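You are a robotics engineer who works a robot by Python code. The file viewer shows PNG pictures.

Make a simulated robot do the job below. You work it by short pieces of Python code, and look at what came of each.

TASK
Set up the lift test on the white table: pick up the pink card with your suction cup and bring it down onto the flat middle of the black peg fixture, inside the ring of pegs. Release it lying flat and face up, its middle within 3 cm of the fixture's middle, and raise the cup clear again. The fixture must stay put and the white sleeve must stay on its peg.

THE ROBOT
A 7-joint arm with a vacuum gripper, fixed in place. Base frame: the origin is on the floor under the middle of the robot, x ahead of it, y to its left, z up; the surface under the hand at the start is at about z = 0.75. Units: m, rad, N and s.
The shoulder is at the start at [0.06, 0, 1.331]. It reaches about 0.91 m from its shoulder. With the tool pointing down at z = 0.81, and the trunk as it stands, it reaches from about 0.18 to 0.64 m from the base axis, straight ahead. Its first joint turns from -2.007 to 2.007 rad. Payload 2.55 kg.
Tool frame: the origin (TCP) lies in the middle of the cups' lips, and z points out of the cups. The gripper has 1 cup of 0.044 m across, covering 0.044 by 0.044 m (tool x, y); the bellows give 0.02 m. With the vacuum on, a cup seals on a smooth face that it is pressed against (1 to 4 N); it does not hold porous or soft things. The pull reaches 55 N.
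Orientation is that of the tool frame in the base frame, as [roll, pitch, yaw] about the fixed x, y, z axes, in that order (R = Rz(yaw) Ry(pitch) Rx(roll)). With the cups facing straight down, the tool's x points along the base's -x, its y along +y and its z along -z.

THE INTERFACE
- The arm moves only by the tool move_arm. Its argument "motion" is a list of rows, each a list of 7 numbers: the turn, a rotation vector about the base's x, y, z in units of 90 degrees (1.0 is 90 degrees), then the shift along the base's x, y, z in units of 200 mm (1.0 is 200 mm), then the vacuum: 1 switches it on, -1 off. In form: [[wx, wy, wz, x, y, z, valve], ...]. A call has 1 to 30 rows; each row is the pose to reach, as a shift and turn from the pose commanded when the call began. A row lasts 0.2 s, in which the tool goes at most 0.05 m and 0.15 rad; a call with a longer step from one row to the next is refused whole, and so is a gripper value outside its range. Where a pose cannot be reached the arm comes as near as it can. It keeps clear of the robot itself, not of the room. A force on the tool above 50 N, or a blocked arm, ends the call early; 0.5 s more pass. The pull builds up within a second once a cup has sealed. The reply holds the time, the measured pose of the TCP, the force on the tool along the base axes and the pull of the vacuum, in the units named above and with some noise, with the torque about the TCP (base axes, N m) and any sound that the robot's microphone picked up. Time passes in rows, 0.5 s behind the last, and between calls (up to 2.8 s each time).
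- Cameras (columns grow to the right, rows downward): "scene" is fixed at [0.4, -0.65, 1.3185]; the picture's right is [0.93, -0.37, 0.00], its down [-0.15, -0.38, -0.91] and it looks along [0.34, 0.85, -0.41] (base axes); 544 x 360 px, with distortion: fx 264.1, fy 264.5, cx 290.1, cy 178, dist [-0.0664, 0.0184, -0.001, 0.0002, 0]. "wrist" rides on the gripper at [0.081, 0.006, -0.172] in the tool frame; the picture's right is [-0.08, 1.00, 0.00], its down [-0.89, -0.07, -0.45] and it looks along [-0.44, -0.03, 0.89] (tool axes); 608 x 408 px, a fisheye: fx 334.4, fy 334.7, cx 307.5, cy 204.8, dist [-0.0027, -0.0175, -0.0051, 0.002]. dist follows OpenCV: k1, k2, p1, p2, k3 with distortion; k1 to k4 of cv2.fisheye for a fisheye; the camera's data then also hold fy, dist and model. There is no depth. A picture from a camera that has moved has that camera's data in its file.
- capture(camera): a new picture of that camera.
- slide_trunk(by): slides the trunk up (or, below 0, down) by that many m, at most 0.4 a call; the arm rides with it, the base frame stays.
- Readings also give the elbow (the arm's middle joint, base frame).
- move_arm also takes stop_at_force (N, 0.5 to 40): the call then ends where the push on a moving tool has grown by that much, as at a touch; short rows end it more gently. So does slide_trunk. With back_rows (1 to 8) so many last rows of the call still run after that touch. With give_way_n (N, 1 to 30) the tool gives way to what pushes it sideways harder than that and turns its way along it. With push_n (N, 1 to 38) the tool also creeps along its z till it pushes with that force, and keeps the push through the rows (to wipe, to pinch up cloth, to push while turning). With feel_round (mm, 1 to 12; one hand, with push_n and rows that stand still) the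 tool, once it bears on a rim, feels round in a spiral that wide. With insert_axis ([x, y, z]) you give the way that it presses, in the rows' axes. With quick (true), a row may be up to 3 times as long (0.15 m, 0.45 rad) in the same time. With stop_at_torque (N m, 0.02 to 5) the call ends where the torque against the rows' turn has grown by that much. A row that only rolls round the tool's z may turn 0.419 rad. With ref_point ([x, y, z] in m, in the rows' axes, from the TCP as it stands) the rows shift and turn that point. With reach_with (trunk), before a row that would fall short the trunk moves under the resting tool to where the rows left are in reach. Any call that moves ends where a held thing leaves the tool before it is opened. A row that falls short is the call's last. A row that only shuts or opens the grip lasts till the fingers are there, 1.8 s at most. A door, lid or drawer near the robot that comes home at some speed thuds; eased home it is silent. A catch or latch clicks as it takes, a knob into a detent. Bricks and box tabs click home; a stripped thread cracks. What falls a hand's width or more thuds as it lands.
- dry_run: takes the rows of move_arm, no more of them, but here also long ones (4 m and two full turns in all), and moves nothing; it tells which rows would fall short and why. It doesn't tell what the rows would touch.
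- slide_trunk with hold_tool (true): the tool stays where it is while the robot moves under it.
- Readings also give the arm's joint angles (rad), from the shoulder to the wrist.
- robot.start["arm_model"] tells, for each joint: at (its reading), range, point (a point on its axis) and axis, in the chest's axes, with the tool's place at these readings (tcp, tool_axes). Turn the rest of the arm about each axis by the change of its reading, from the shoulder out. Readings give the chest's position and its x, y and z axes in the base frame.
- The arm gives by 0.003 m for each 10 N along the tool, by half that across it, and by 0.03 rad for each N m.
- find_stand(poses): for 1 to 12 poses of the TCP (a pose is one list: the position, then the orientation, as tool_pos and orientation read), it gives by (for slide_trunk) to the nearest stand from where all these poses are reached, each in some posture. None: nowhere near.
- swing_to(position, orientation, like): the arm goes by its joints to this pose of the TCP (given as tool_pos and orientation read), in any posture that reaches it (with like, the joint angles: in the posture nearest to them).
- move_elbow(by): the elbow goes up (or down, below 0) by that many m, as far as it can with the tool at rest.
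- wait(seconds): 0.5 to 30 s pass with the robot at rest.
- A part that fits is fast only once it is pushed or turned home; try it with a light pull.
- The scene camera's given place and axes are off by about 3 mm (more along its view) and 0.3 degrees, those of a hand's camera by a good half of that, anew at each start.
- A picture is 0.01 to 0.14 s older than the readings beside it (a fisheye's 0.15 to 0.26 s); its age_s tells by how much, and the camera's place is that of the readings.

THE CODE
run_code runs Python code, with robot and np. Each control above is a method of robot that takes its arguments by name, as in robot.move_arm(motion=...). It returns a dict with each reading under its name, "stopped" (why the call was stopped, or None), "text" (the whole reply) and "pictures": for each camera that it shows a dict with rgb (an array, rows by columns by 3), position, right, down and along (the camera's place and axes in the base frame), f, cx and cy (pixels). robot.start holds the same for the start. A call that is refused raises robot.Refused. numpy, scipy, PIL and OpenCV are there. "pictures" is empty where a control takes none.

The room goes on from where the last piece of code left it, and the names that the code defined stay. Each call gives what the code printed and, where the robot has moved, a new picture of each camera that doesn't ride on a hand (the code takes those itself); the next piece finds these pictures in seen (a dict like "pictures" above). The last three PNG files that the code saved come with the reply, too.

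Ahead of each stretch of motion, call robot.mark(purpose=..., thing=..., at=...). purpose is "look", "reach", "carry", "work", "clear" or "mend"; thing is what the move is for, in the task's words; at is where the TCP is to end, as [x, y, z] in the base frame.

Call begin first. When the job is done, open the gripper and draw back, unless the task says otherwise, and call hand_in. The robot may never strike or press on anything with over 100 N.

Request:
begin()

```text
The code runs in /workdir/runs/start0.
clock: 0.0
tool_pos: [0.482, 0.0549, 1.0185]
orientation: [-3.14, -0.002, -3.141]
contact_force: [0.6, -0.3, -0.1]
moment: [-0.01, -0.01, 0.0]
pull: 0.0
joint angles: [-0.124, 0.417, 0.567, 1.55, 0.0, 0.607, 0.124]
elbow: [0.2692, 0.0292, 1.5312]
trunk travel left (down, up): [-0.883, 0.107]
chest position: [0.0011, 0.0028, 1.331]
chest axes: [[1.0, 0.0004, -0.001], [-0.0004, 1.0, -0.0013], [0.001, 0.0013, 1.0]]
at 0 s; pictures: scene
```

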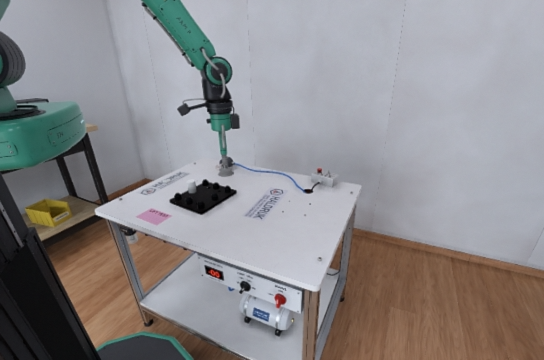

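```python
from PIL import Image
import cv2
print(robot.start.keys())
print(robot.start['arm_model'])
s=robot.capture(camera='scene'); w=robot.capture(camera='wrist')
print(s['text']); print(w['text'])
S=s['pictures']['scene']; W=w['pictures']['wrist']
for P in (S,W): print({k:v for k,v in P.items() if k!='rgb'})
Image.fromarray(S['rgb']).crop((110,130,300,250)).resize((1330,840),Image.BICUBIC).save('s0.png')
Image.fromarray(W['rgb']).resize((1216,816),Image.BICUBIC).save('w0.png')
```

```text
dict_keys(['stopped', 'text', 'clock', 'tool_pos', 'orientation', 'contact_force', 'moment', 'pull', 'joint angles', 'elbow', 'trunk travel left (down, up)', 'chest position', 'chest axes', 'pictures', 'arm_model'])
{'at': [-0.12444, 0.41696, 0.56776, 1.54915, 0.00052, 0.60755, 0.12357], 'range': [[-1.95477, 1.95477], [-0.31416, 2.70526], [-0.45379, 1.65806], [0.03491, 2.56563], [-2.86234, 2.86234], [-2.00713, 0.95993], [-3.00197, 3.00197]], 'point': [[0.0588, -0.0016, -0.0997], [0.0587, -0.0018, 0.0003], [0.1216, 0.0059, 0.1438], [0.2708, 0.0245, 0.2009], [0.3574, 0.0354, 0.1383], [0.4794, 0.0509, -0.0381], [0.4794, 0.051, -0.1081]], 'axis': [[0.001, 0.0013, -1.0], [-0.1241, 0.9923, 0.0012], [-0.1241, 0.9923, 0.0012], [-0.1241, 0.9923, 0.0012], [0.5673, 0.072, -0.8203], [-0.1237, 0.9923, 0.0015], [0.001, 0.0016, -1.0]], 'slides': [False, False, False, False, False, False, False], 'tcp': [0.4796, 0.0514, -0.3111], 'tool_axes': [[-1.0, -0.0004, -0.001], [-0.0004, 1.0, 0.0016], [0.001, 0.0016, -1.0]]}
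taken
taken
{'position': array([ 0.4   , -0.65  ,  1.3185]), 'right': array([ 0.9297, -0.3683,  0.    ]), 'down': array([-0.1516, -0.3828, -0.9113]), 'along': array([ 0.3356,  0.8473, -0.4117]), 'f': 264.1, 'cx': 290.1, 'cy': 178.0, 'fy': 264.5, 'dist': array([-0.0664,  0.0184, -0.001 ,  0.0002,  0.    ]), 'model': 'radial', 'age_s': 0.098}
{'position': array([0.4012, 0.0609, 1.1914]), 'right': array([ 0.0786,  0.9969, -0.0013]), 'down': array([ 0.8927, -0.0699,  0.4453]), 'along': array([ 0.4438, -0.0361, -0.8954]), 'f': 334.4, 'cx': 307.5, 'cy': 204.8, 'fy': 334.7, 'dist': array([-0.0027, -0.0175, -0.0051,  0.002 ]), 'model': 'fisheye', 'age_s': 0.209}
at 0 s; pictures: s0.png, w0.png
```

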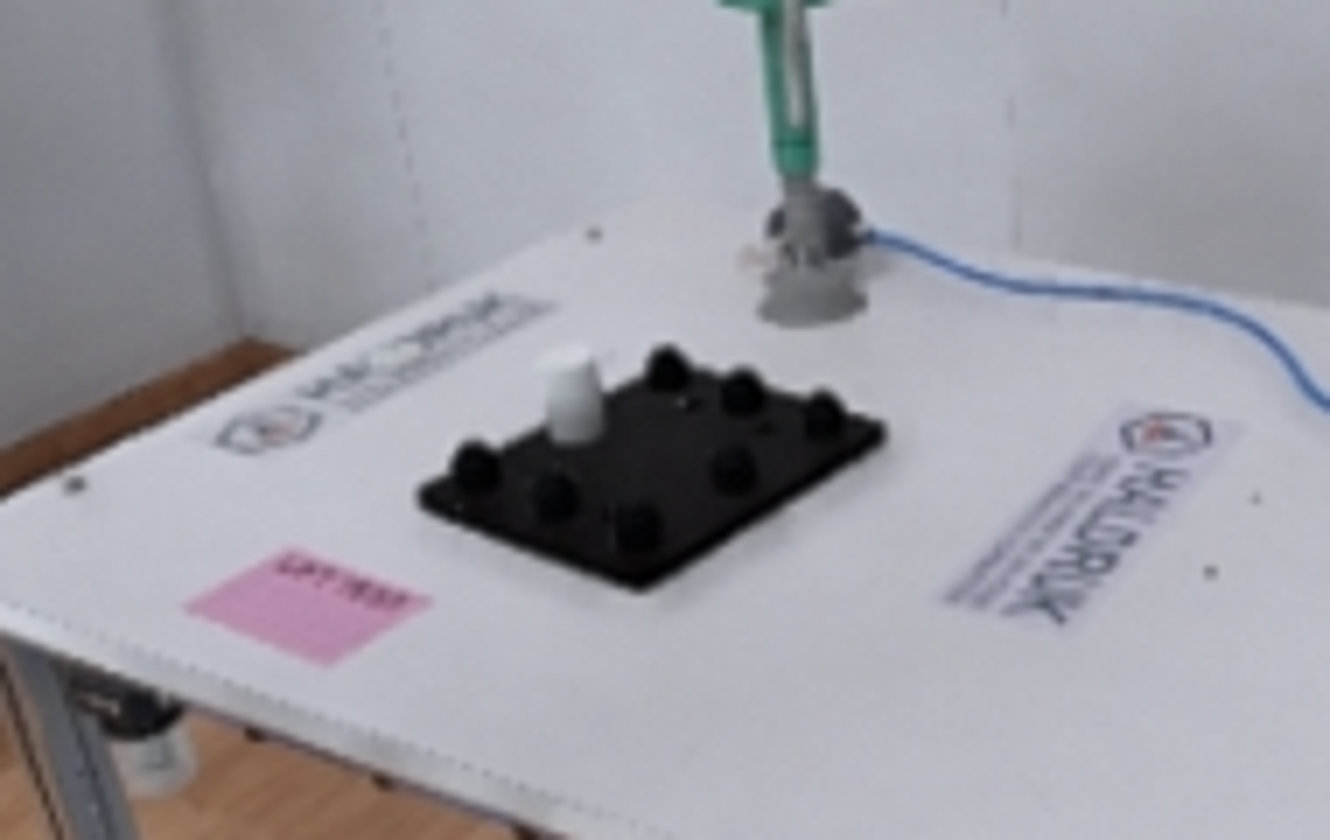

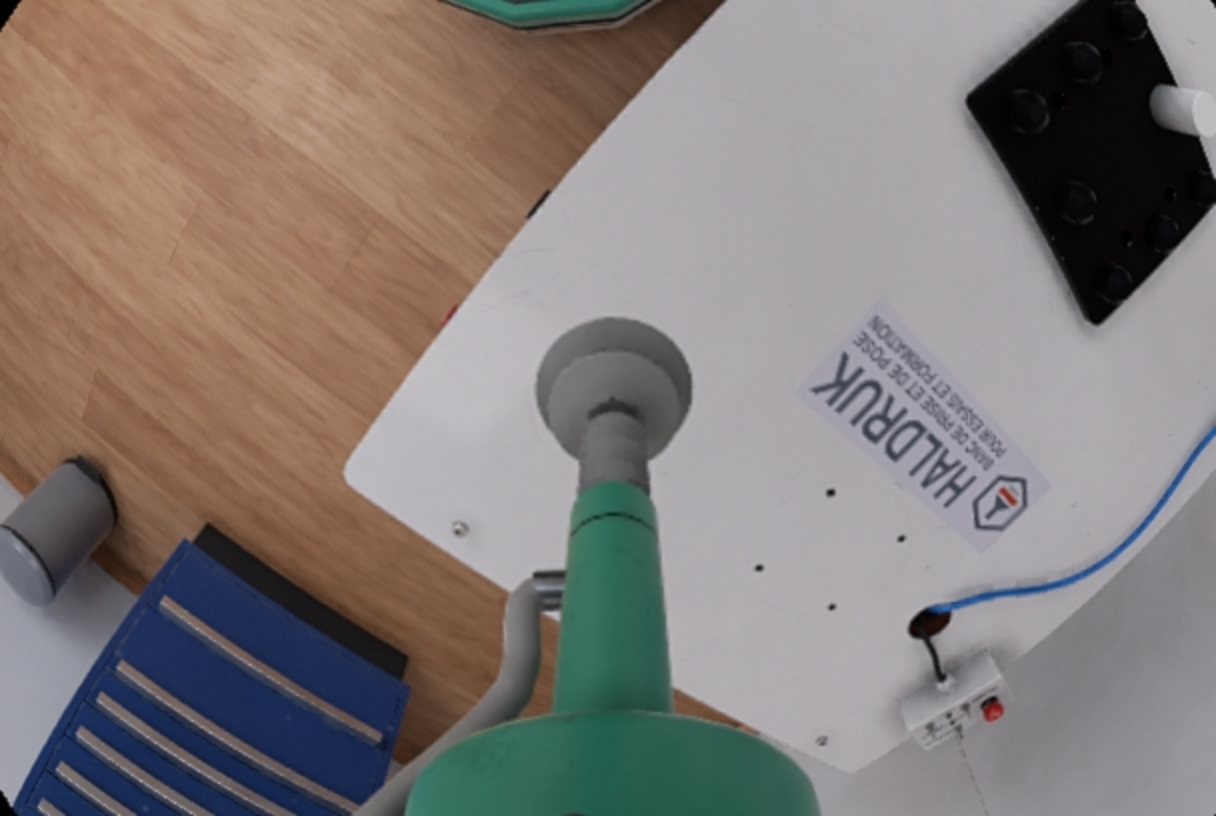

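```python
def ray(P,u,v):
    K=np.array([[P['f'],0,P['cx']],[0,P['fy'],P['cy']],[0,0,1.]])
    pt=np.array([[[u,v]]],float)
    if P['model']=='fisheye': x,y=cv2.fisheye.undistortPoints(pt,K,np.array(P['dist'],float))[0,0]
    else: x,y=cv2.undistortPoints(pt,K,np.array(P['dist'],float))[0,0]
    d=x*np.array(P['right'])+y*np.array(P['down'])+np.array(P['along'])
    return np.array(P['position']),d/np.linalg.norm(d)
def onz(P,u,v,z):
    o,d=ray(P,u,v); return o+d*(z-o[2])/d[2]
def proj(P,X):
    K=np.array([[P['f'],0,P['cx']],[0,P['fy'],P['cy']],[0,0,1.]])
    X=np.atleast_2d(X)-P['position']
    c=np.stack([X@P['right'],X@P['down'],X@P['along']],1).reshape(-1,1,3)
    if P['model']=='fisheye': p,_=cv2.fisheye.projectPoints(c,np.zeros(3),np.zeros(3),K,np.array(P['dist'],float))
    else: p,_=cv2.projectPoints(c,np.zeros(3),np.zeros(3),K,np.array(P['dist'],float))
    return p.reshape(-1,2)
def tri(*obs):
    A=np.zeros((3,3));b=np.zeros(3);R=[ray(*o) for o in obs]
    for o,d in R:
        M=np.eye(3)-np.outer(d,d);A+=M;b+=M@o
    X=np.linalg.solve(A,b)
    return X,[np.linalg.norm(np.cross(X-o,d)) for o,d in R]
np.set_printoptions(precision=4,suppress=True)
sc=lambda x,y:(110+(x+.5)/7-.5,130+(y+.5)/7-.5)
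wc=lambda x,y:((x+.5)/2-.5,(y+.5)/2-.5)
for n,a,b in [('hole1',(1211,572),(831,492)),('hole2',(1257,498),(901,538)),('fix near',(640,575),(968,99)),('fix right',(886,425),(1097,323)),('logo',(1160,432),(1003,498))]:
    print(n,tri((S,*sc(*a)),(W,*wc(*b))))
for z in (0.75,):
    C=np.array([onz(S,*sc(*p),z) for p in [(185,607),(292,546),(435,599),(327,667)]]);print(C,C.mean(0),np.linalg.norm(C-np.roll(C,1,0),axis=1))
    F=np.array([onz(S,*sc(*p),z+.012) for p in [(417,490),(665,358),(886,422),(640,573)]]);print(F,F.mean(0),np.linalg.norm(F-np.roll(F,1,0),axis=1))
ims=[robot.capture(camera='scene')['pictures']['scene']['rgb'].astype(float) for i in range(8)]
Sm=np.mean(ims,0)
Image.fromarray((255*(Sm/255)**.6).astype(np.uint8)).crop((125,165,245,235)).resize((1440,840),Image.BICUBIC).save('s0.png')
```

```text
hole1 (array([0.7069, 0.2118, 0.7564]), [np.float64(0.002369414031222628), np.float64(0.002369414031222598)])
hole2 (array([0.7639, 0.2838, 0.756 ]), [np.float64(0.002145465545357117), np.float64(0.0021454655453570334)])
fix near (array([0.3985, 0.2916, 0.7791]), [np.float64(0.00105085354075777), np.float64(0.0010508535407576704)])
fix right (array([0.5637, 0.4365, 0.7722]), [np.float64(0.0022152262848095486), np.float64(0.002215226284809588)])
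logo (array([0.7328, 0.3817, 0.76  ]), [np.float64(0.0033529197636950705), np.float64(0.003352919763694893)])
[[0.1482 0.4    0.75  ]
 [0.2019 0.4531 0.75  ]
 [0.2856 0.3576 0.75  ]
 [0.2304 0.3048 0.75  ]] [0.2165 0.3789 0.75  ] [0.1258 0.0755 0.127  0.0763]
[[0.2756 0.4768 0.762 ]
 [0.4407 0.6229 0.762 ]
 [0.5699 0.4631 0.762 ]
 [0.3998 0.3236 0.762 ]] [0.4215 0.4716 0.762 ] [0.1972 0.2205 0.2055 0.2201]
at 0 s; pictures: s0.png
```

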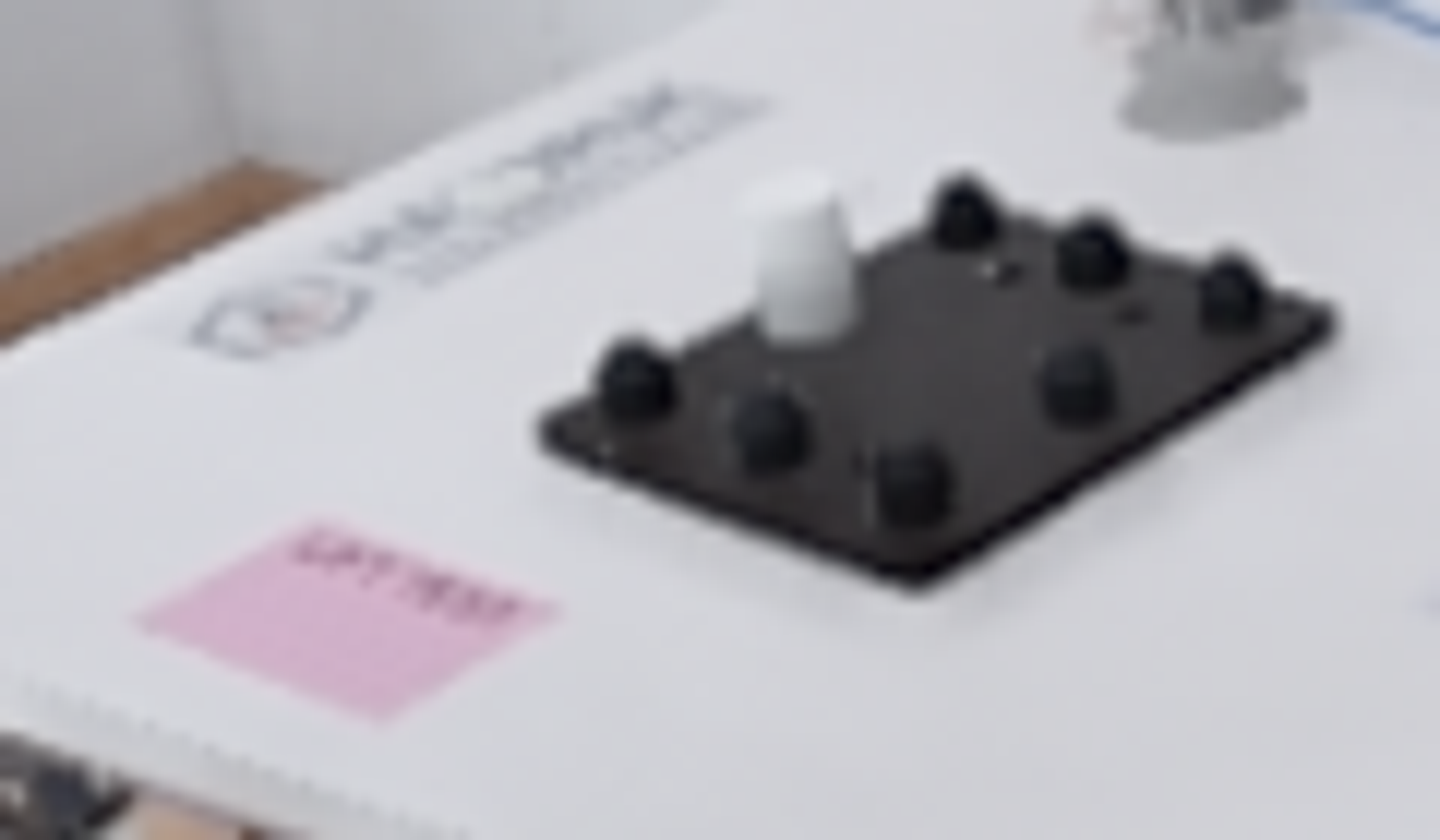

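```python
s2=lambda x,y:(125+(x+.5)/12-.5,165+(y+.5)/12-.5)
for a,b in [((913,488),(1026,111)),((770,430),(1081,61)),((636,383),(1127,18)),((1080,386),(1077,202)),((1232,296),(1114,281)),((1091,255),(1164,232)),((966,214),(1203,187))]:
    print(tri((S,*s2(*a)),(W,*wc(*b))))
from scipy.spatial.transform import Rotation as Rot
def ortho(P,x0,x1,y0,y1,z,res=0.0005,g=0.6):
    xs=np.arange(x0,x1,res);ys=np.arange(y1,y0,-res)
    X,Y=np.meshgrid(xs,ys)
    p=proj(P,np.stack([X.ravel(),Y.ravel(),np.full(X.size,z)],1)).reshape(*X.shape,2).astype(np.float32)
    im=cv2.remap(P['rgb'],p[...,0],p[...,1],cv2.INTER_CUBIC)
    return (255*(im/255.)**g).astype(np.uint8)
Image.fromarray(ortho(W,.1,.65,.22,.67,.775)).save('o0.png')
for yaw in (0.5,0.8,1.05):
  o=[-np.pi,0,-np.pi+yaw]
  print(robot.find_stand(poses=[[.22,.365,.92]+o,[.22,.365,.745]+o,[.42,.445,.765]+o,[.42,.445,.95]+o])['text'])
print(robot.dry_run(motion=[[0,0,60/90,(.22-.482)/.2,(.365-.055)/.2,(.92-1.0185)/.2,-1],[0,0,60/90,(.22-.482)/.2,(.365-.055)/.2,(.745-1.0185)/.2,-1],[0,0,60/90,(.22-.482)/.2,(.365-.055)/.2,(.88-1.0185)/.2,-1],[0,0,60/90,(.42-.482)/.2,(.445-.055)/.2,(.88-1.0185)/.2,-1],[0,0,60/90,(.42-.482)/.2,(.445-.055)/.2,(.765-1.0185)/.2,-1]])['text'])
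```

```text
(array([0.4017, 0.338 , 0.7825]), [np.float64(0.0005590015213841712), np.float64(0.0005590015213842225)])
(array([0.3585, 0.3854, 0.7889]), [np.float64(0.00031187389614307457), np.float64(0.0003118738961431809)])
(array([0.3152, 0.4362, 0.7902]), [np.float64(0.00012075644552664603), np.float64(0.00012075644552657992)])
(array([0.4634, 0.3883, 0.7839]), [np.float64(0.0007435203221035644), np.float64(0.0007435203221034282)])
(array([0.5243, 0.4376, 0.7846]), [np.float64(0.0022389096296745532), np.float64(0.002238909629674248)])
(array([0.48  , 0.4899, 0.7865]), [np.float64(0.001053456508150802), np.float64(0.0010534565081507766)])
(array([0.4373, 0.5325, 0.7926]), [np.float64(0.0014648121047422637), np.float64(0.0014648121047422485)])
by: None
by: None
by: None
would fall short: row 5 (row 5: the arm would meet the robot's body; short by 0.019 m and 0.0 rad; the last pose is in reach with the trunk moved by -0.15 m; with reach_with the robot looks for a place from which the rows are in reach)
at 0 s; pictures: scene, o0.png
```

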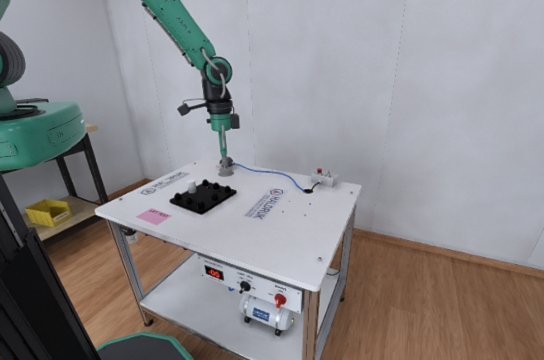

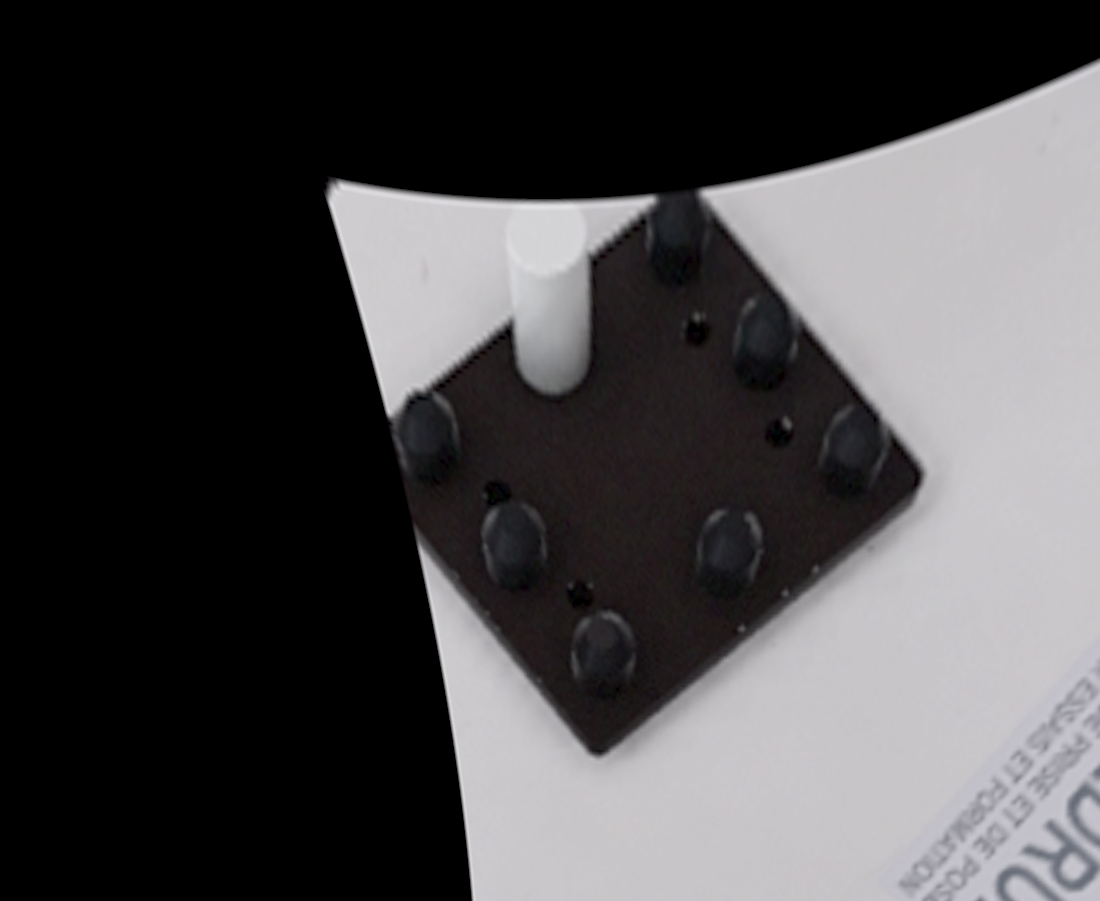

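```python
p0=np.array(robot.start['tool_pos'])
def row(p,yaw,base=p0,v=-1): return [0,0,yaw/90,*((np.array(p)-base)/.2),v]
for dz in (0.04,0.07,0.1,0.15):
    r=robot.dry_run(motion=[row([.22,.365,.93+dz],41),row([.22,.365,.74+dz],41),row([.22,.365,.88+dz],41),row([.42,.44,.88+dz],129),row([.42,.44,.755+dz],129),row([.42,.44,.95+dz],129)])
    print(dz,r['text'])
for p,yaw in (([.22,.365,.745],41),([.22,.365,.93],41),([.42,.44,.76],129),([.42,.44,.93],129)):
    print(p,robot.find_stand(poses=[p+[-np.pi,0,-np.pi+np.radians(yaw)]])['text'])
```

```text
0.04 every row is in reach
0.07 every row is in reach
0.1 every row is in reach
0.15 would fall short: row 6 (row 6: joint 6 at its end (1 is at the shoulder); short by 0.054 m and 0.0 rad; the last pose is in reach with the trunk moved by 0.1 m; with reach_with the robot looks for a place from which the rows are in reach)
[0.22, 0.365, 0.745] by: 0.0
[0.22, 0.365, 0.93] by: 0.0
[0.42, 0.44, 0.76] by: -0.2
[0.42, 0.44, 0.93] by: -0.1
at 0 s; pictures: scene
```

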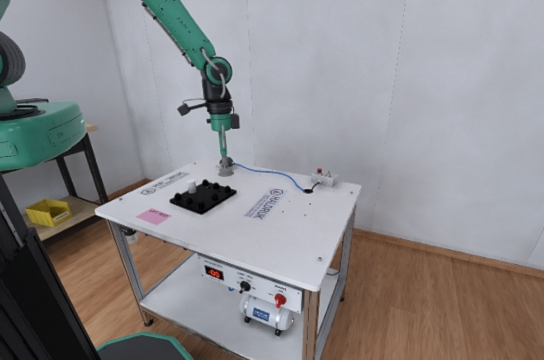

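```python
def Rd(yaw): return Rot.from_euler('xyz',[-np.pi,0,-np.pi+np.radians(yaw)])
def ease(n): 
    t=np.arange(1,n+1)/n; return (1-np.cos(np.pi*t))/2
def rows(dp,rv,v,n=None):
    dp=np.array(dp,float);rv=np.array(rv,float)
    if n is None: n=int(np.ceil(max(np.linalg.norm(dp)/.045,np.linalg.norm(rv)/.14,1.2)*np.pi/2))
    return [[*(rv*s/(np.pi/2)),*(dp*s/.2),v] for s in ease(n)]
tgt=np.array([.218,.368,.925])
robot.mark(purpose='reach',thing='pink card',at=[.218,.368,.755])
r=robot.slide_trunk(by=-0.08);print(r['text'])
rv=(Rd(41)*Rot.from_euler('xyz',r['orientation']).inv()).as_rotvec()
r=robot.move_arm(motion=rows(tgt-r['tool_pos'],rv,-1));print(r['text'])
W1=robot.capture(camera='wrist')['pictures']['wrist']
Image.fromarray(W1['rgb']).resize((1216,816),Image.BICUBIC).save('w1.png')
Image.fromarray(ortho(W1,.1,.65,.22,.67,.755)).save('o1.png')
```

```text
clock: 1.6
tool_pos: [0.482, 0.0545, 0.938]
orientation: [-3.14, -0.002, -3.141]
contact_force: [0.1, 0.7, -0.5]
moment: [0.0, -0.02, 0.01]
pull: 0.0
joint angles: [-0.126, 0.417, 0.572, 1.543, -0.002, 0.609, 0.126]
elbow: [0.2762, 0.0276, 1.4524]
trunk travel left (down, up): [-0.803, 0.187]
chest position: [-0.0002, 0.0024, 1.2524]
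chest axes: [[1.0, 0.0, -0.0009], [0.0, 1.0, -0.0013], [0.0009, 0.0013, 1.0]]
clock: 5.7
tool_pos: [0.2164, 0.3672, 0.927]
orientation: [-3.14, 0.002, -2.428]
contact_force: [-1.3, -0.7, -0.8]
moment: [-0.02, 0.0, 0.0]
pull: 0.0
joint angles: [-1.164, 0.361, 0.618, 1.637, 0.002, 0.52, 0.449]
elbow: [0.1442, 0.1876, 1.4572]
joints allow a turn about the tool's z of: [2.443, -3.316]
trunk travel left (down, up): [-0.803, 0.187]
chest position: [-0.0003, 0.0039, 1.2517]
chest axes: [[1.0, 0.0, 0.0001], [0.0, 1.0, -0.0026], [-0.0001, 0.0026, 1.0]]
at 6 s; pictures: scene, w1.png, o1.png
```

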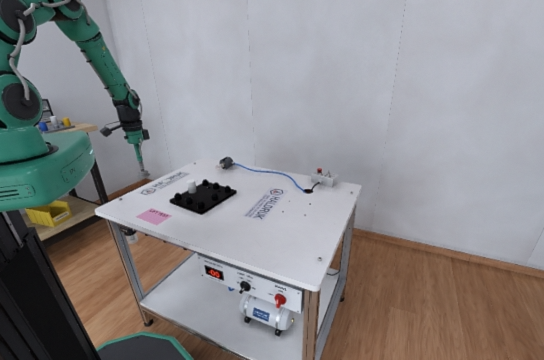

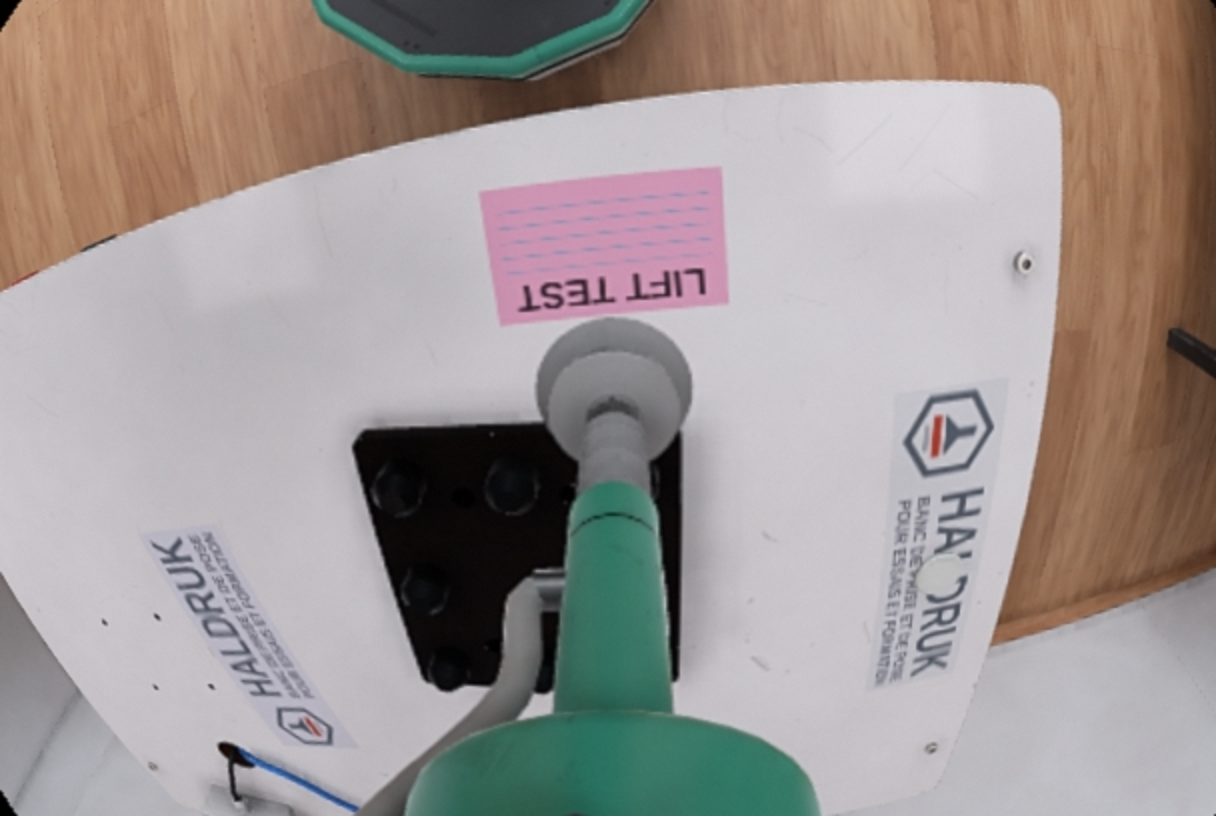

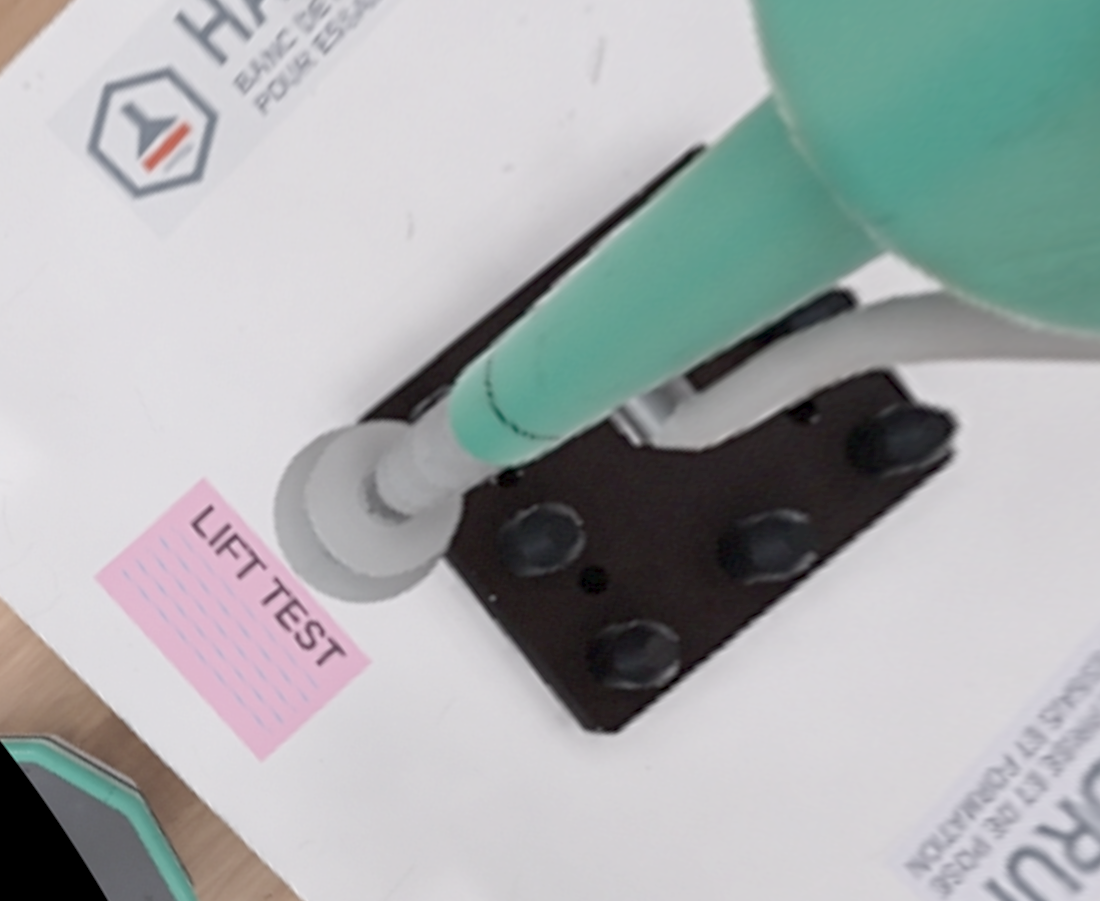

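```python
def avg(cam,n=6):
    L=[robot.capture(camera=cam)['pictures'][cam] for i in range(n)]
    P=dict(L[-1]);P['rgb']=np.mean([l['rgb'] for l in L],0).round().astype(np.uint8);return P
W1=avg('wrist');print({k:v for k,v in W1.items() if k!='rgb'})
for n,a,b in [('h1',(831,492),(157,617)),('h2',(901,538),(211,686)),('h3',(759,568),(104,622)),('h4',(832,607),(155,687)),('fixhole',(1058,101),(463,497)),('fixhole2',(1127,238),(492,645)),('peg',(1026,111),(398,488)),('peg',(1081,61),(511,486)),('peg',(1077,202),(424,588))]:
    print(n,tri((W,*wc(*a)),(W1,*wc(*b))))
cw=[(722,166),(729,303),(500,326),(479,190)]
for a,b in zip([(185,607),(292,546),(435,599),(327,667)],cw): print(tri((S,*sc(*a)),(W1,*wc(*b))))
def cardfit(P,z,box,res=.00025):
    o=ortho(P,*box,z,res,1.).astype(float)
    d=cv2.GaussianBlur(o[...,0]-o[...,1],(0,0),1.5)
    hi=np.median(d[d>30]);lo=np.median(d[d<15])
    m=(d>(hi+lo)/2).astype(np.uint8)
    c=max(cv2.findContours(m,cv2.RETR_EXTERNAL,cv2.CHAIN_APPROX_NONE)[0],key=cv2.contourArea)[:,0].astype(float)
    p=np.stack([box[0]+c[:,0]*res,box[3]-c[:,1]*res],1)
    (x,y),(a,b),ang=cv2.minAreaRect((p*1000).astype(np.float32))
    if a<b:a,b,ang=b,a,ang+90
    from scipy.optimize import least_squares
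    def f(q):
        t=np.radians(q[4]);e=p*1000-q[:2]
        return np.maximum(abs(e@[np.cos(t),np.sin(t)])-q[2]/2,abs(e@[-np.sin(t),np.cos(t)])-q[3]/2)
    return least_squares(f,[x,y,a,b,ang],loss='cauchy',f_scale=.5).x
for z in (.75,.755,.76): print(z,cardfit(W1,z,(.1,.35,.25,.5)))
```

```text
{'position': array([0.1518, 0.3187, 1.0988]), 'right': array([-0.5943,  0.8042,  0.0005]), 'down': array([0.7196, 0.5314, 0.447 ]), 'along': array([ 0.3592,  0.266 , -0.8945]), 'f': 334.4, 'cx': 307.5, 'cy': 204.8, 'fy': 334.7, 'dist': array([-0.0027, -0.0175, -0.0051,  0.002 ]), 'model': 'fisheye', 'age_s': 0.2}
h1 (array([0.7068, 0.2124, 0.7519]), [np.float64(0.00038385516921045994), np.float64(0.00038385516921058213)])
h2 (array([0.7645, 0.2847, 0.7513]), [np.float64(0.0005375383795498313), np.float64(0.0005375383795498389)])
h3 (array([0.7807, 0.1546, 0.7513]), [np.float64(0.000556157469815366), np.float64(0.0005561574698153196)])
h4 (array([0.8381, 0.2274, 0.7516]), [np.float64(0.0008118103008150335), np.float64(0.0008118103008151434)])
fixhole (array([0.3896, 0.3789, 0.7655]), [np.float64(0.0010447894444910637), np.float64(0.0010447894444909724)])
fixhole2 (array([0.4894, 0.4587, 0.769 ]), [np.float64(0.0015908265745411584), np.float64(0.0015908265745411818)])
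peg (array([0.4008, 0.3413, 0.7766]), [np.float64(0.0006424105744174771), np.float64(0.0006424105744173907)])
peg (array([0.3568, 0.3952, 0.7765]), [np.float64(0.00019963863045898737), np.float64(0.00019963863045899854)])
peg (array([0.4628, 0.3918, 0.7774]), [np.float64(0.0015195660862982329), np.float64(0.0015195660862981468)])
(array([0.1492, 0.3821, 0.7592]), [np.float64(0.003296185693103103), np.float64(0.0032961856931031305)])
(array([0.2031, 0.4311, 0.7603]), [np.float64(0.0027412117493238524), np.float64(0.002741211749323717)])
(array([0.2861, 0.3396, 0.7592]), [np.float64(0.0016743816597989502), np.float64(0.0016743816597988778)])
(array([0.231 , 0.2897, 0.7583]), [np.float64(0.0021299111264445354), np.float64(0.0021299111264444642)])
0.75 [217.1075 360.9431 127.0766  75.9985 132.2229]
0.755 [216.1699 360.3424 125.2613  74.9098 132.2165]
0.76 [215.2351 359.7376 123.4327  73.8204 132.2201]
at 6 s; pictures: none, as the robot has not moved
```

```python
def orthoF(P,c,ang,z,hw=.14,hh=.13,res=.00025,g=.5,gain=1.):
    t=np.radians(ang);u=np.array([np.cos(t),np.sin(t)]);v=np.array([-u[1],u[0]])
    A,B=np.meshgrid(np.arange(-hw,hw,res),np.arange(hh,-hh,-res))
    XY=np.array(c)+A.reshape(-1,1)*u+B.reshape(-1,1)*v
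    p=proj(P,np.c_[XY,np.full(len(XY),z)]).reshape(*A.shape,2).astype(np.float32)
    im=cv2.remap(P['rgb'],p[...,0],p[...,1],cv2.INTER_CUBIC)
    return (255*np.clip(gain*im/255.,0,1)**g).astype(np.uint8)
Image.fromarray(orthoF(W,(.42,.445),39,.763,gain=3,g=.7)).save('f0.png')
Image.fromarray(orthoF(W1,(.42,.445),39,.763,gain=3,g=.7)).save('f1.png')
Image.fromarray((255*np.clip(3*(W1['rgb']/255.),0,1)**.7).astype(np.uint8)).crop((165,200,355,360)).resize((1140,960),Image.BICUBIC).save('f2.png')
```

```text
at 6 s; pictures: f0.png, f1.png, f2.png
```

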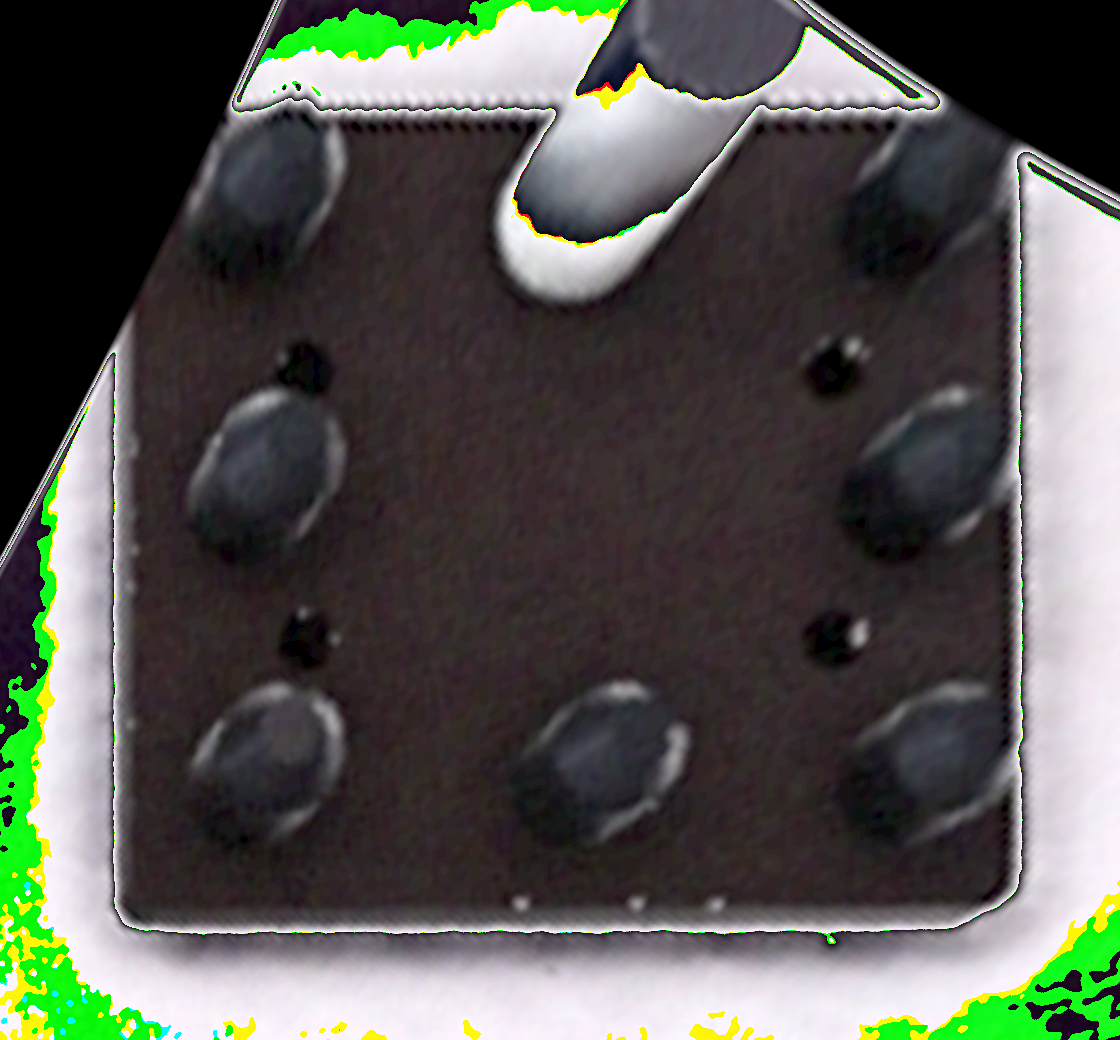

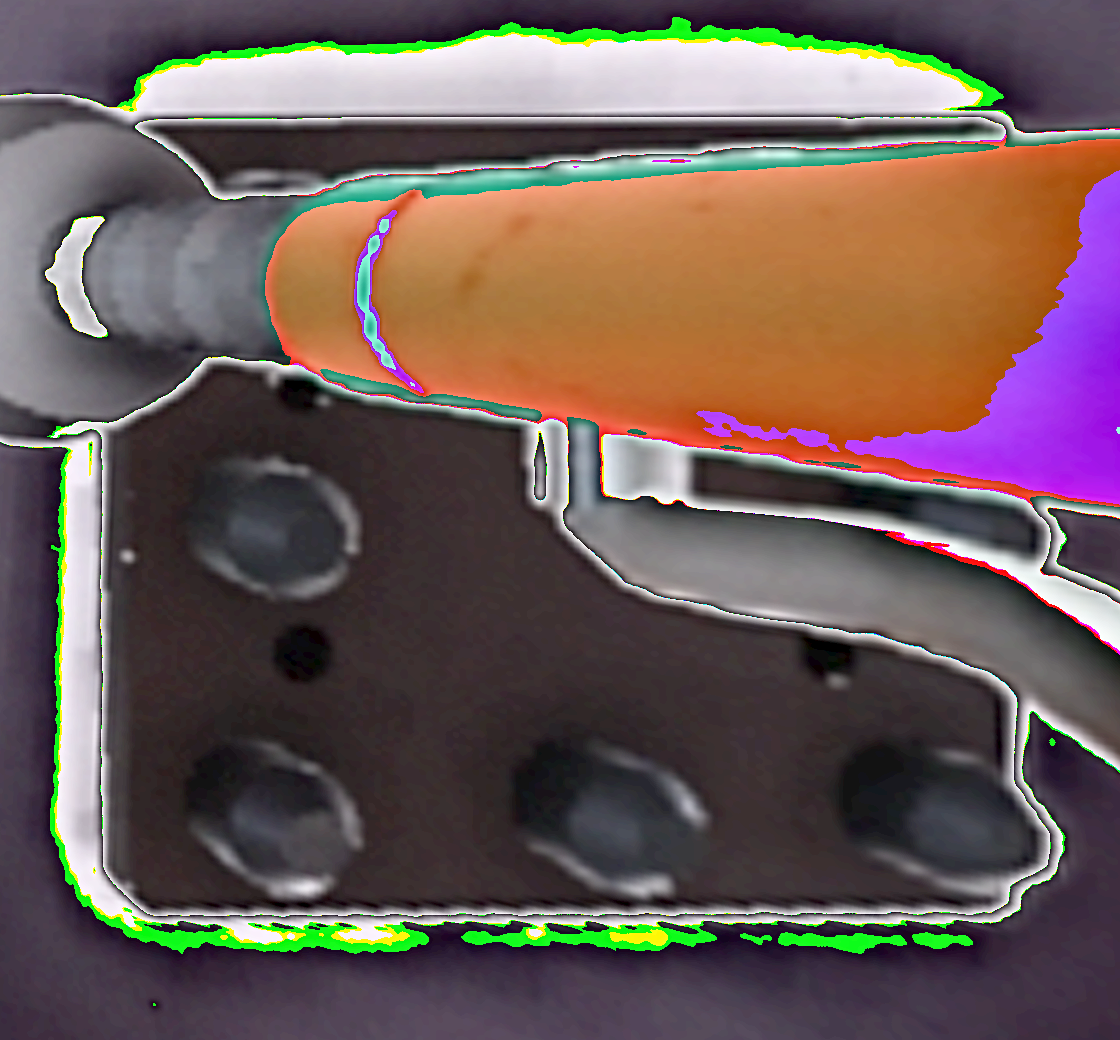

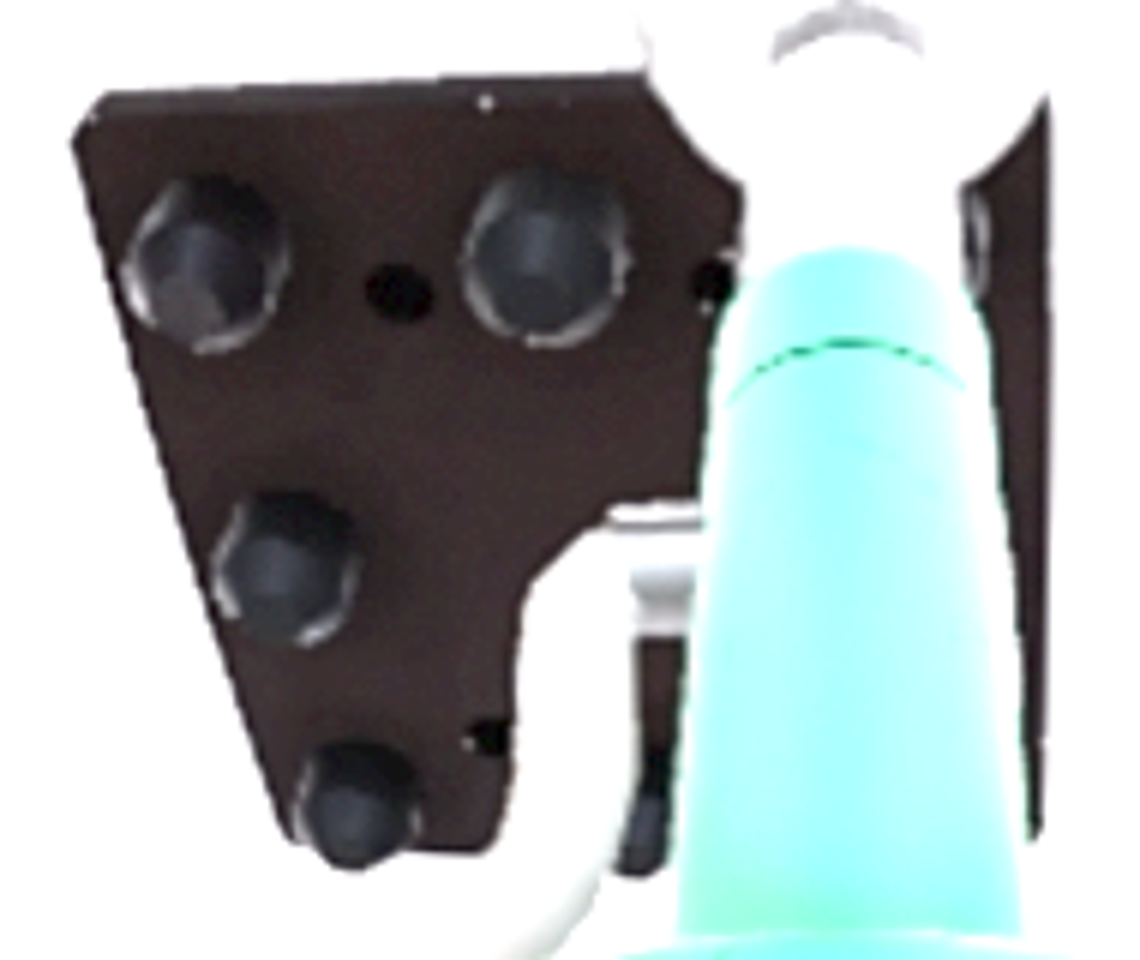

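```python
def orthoF(P,c,ang,z,hw=.14,hh=.13,res=.00025,g=.5,gain=1.):
    t=np.radians(ang);u=np.array([np.cos(t),np.sin(t)]);v=np.array([-u[1],u[0]])
    A,B=np.meshgrid(np.arange(-hw,hw,res),np.arange(hh,-hh,-res))
    XY=np.array(c)+A.reshape(-1,1)*u+B.reshape(-1,1)*v
    p=proj(P,np.c_[XY,np.full(len(XY),z)]).reshape(*A.shape,2).astype(np.float32)
    im=cv2.remap(P['rgb'],p[...,0],p[...,1],cv2.INTER_CUBIC).astype(float)
    return (255*np.clip(gain*im/255.,0,1)**g).astype(np.uint8)
robot.mark(purpose='reach',thing='pink card',at=[.217,.361,.75])
rv=(Rd(42.2)*Rot.from_euler('xyz',r['orientation']).inv()).as_rotvec()
r=robot.move_arm(motion=rows(np.array([.217,.361,.764])-r['tool_pos'],rv,-1));print(r['text'])
W2=avg('wrist')
Image.fromarray(W2['rgb']).resize((1216,816),Image.BICUBIC).save('w2.png')
for z in (.748,.75,.752): print(z,cardfit(W2,z,(.1,.35,.25,.5)))
```

```text
clock: 7.4
tool_pos: [0.2177, 0.3589, 0.764]
orientation: [-3.138, 0.0, -2.404]
contact_force: [-0.9, 0.3, -0.1]
moment: [0.0, 0.01, -0.01]
pull: 0.1
joint angles: [-1.155, 0.81, 0.709, 1.358, 0.0, 0.264, 0.419]
elbow: [0.1687, 0.2491, 1.3305]
joints allow a turn about the tool's z of: [2.618, -3.316]
trunk travel left (down, up): [-0.803, 0.187]
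chest position: [-0.0002, 0.0042, 1.2517]
chest axes: [[1.0, 0.0, 0.0], [0.0, 1.0, -0.0028], [0.0, 0.0028, 1.0]]
0.748 [217.5459 361.5949 129.018   77.1737 132.1229]
0.75 [216.8717 361.0321 127.6598  76.3552 132.1348]
0.752 [216.1835 360.4945 126.2792  75.5439 132.1305]
at 7 s; pictures: scene, w2.png
```

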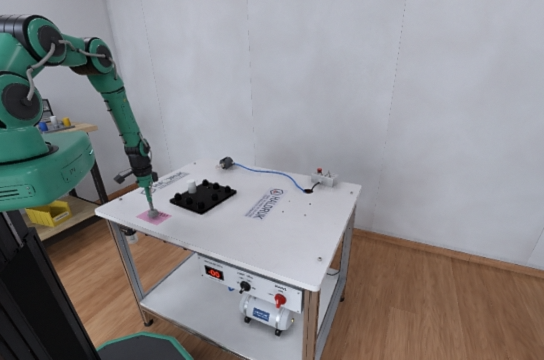

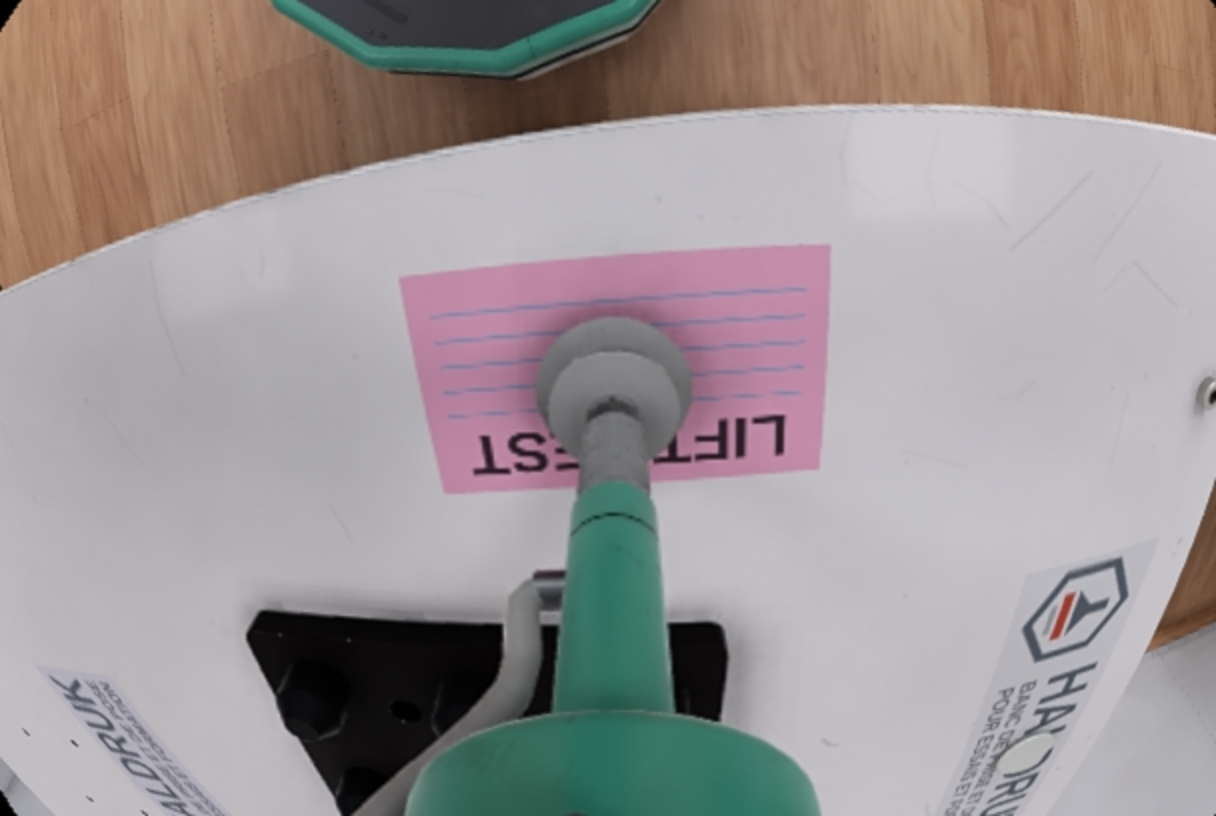

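```python
m=[[0,0,0,-.001/.2,.0016/.2,-dz/.2,1] for dz in (.005,.009,.012,.014,.016,.018,.020)]
r=robot.move_arm(motion=m,stop_at_force=3.5);print(r['text'])
W3=avg('wrist')
Image.fromarray(W3['rgb']).resize((1216,816),Image.BICUBIC).save('w3.png')
Image.fromarray((255*np.clip(3*(W2['rgb']/255.),0,1)**.7).astype(np.uint8)).crop((115,295,265,408)).resize((1200,904),Image.BICUBIC).save('f2.png')
```

```text
clock: 9.0
tool_pos: [0.2151, 0.3611, 0.7509]
orientation: [-3.138, 0.0, -2.404]
contact_force: [0.2, 0.1, -0.1]
moment: [-0.01, -0.02, 0.01]
pull: 8.1
joint angles: [-1.162, 0.855, 0.705, 1.321, -0.003, 0.258, 0.429]
elbow: [0.1711, 0.2507, 1.3211]
joints allow a turn about the tool's z of: [2.618, -3.316]
trunk travel left (down, up): [-0.804, 0.186]
chest position: [-0.0004, 0.0038, 1.2517]
chest axes: [[1.0, 0.0, 0.0002], [0.0, 1.0, -0.0025], [-0.0002, 0.0025, 1.0]]
stopped in row 6: the force on the tool changed by as much as was asked; the commanded pose now lies on the row's line, as far along as the tool got
at 9 s; pictures: scene, w3.png, f2.png
```

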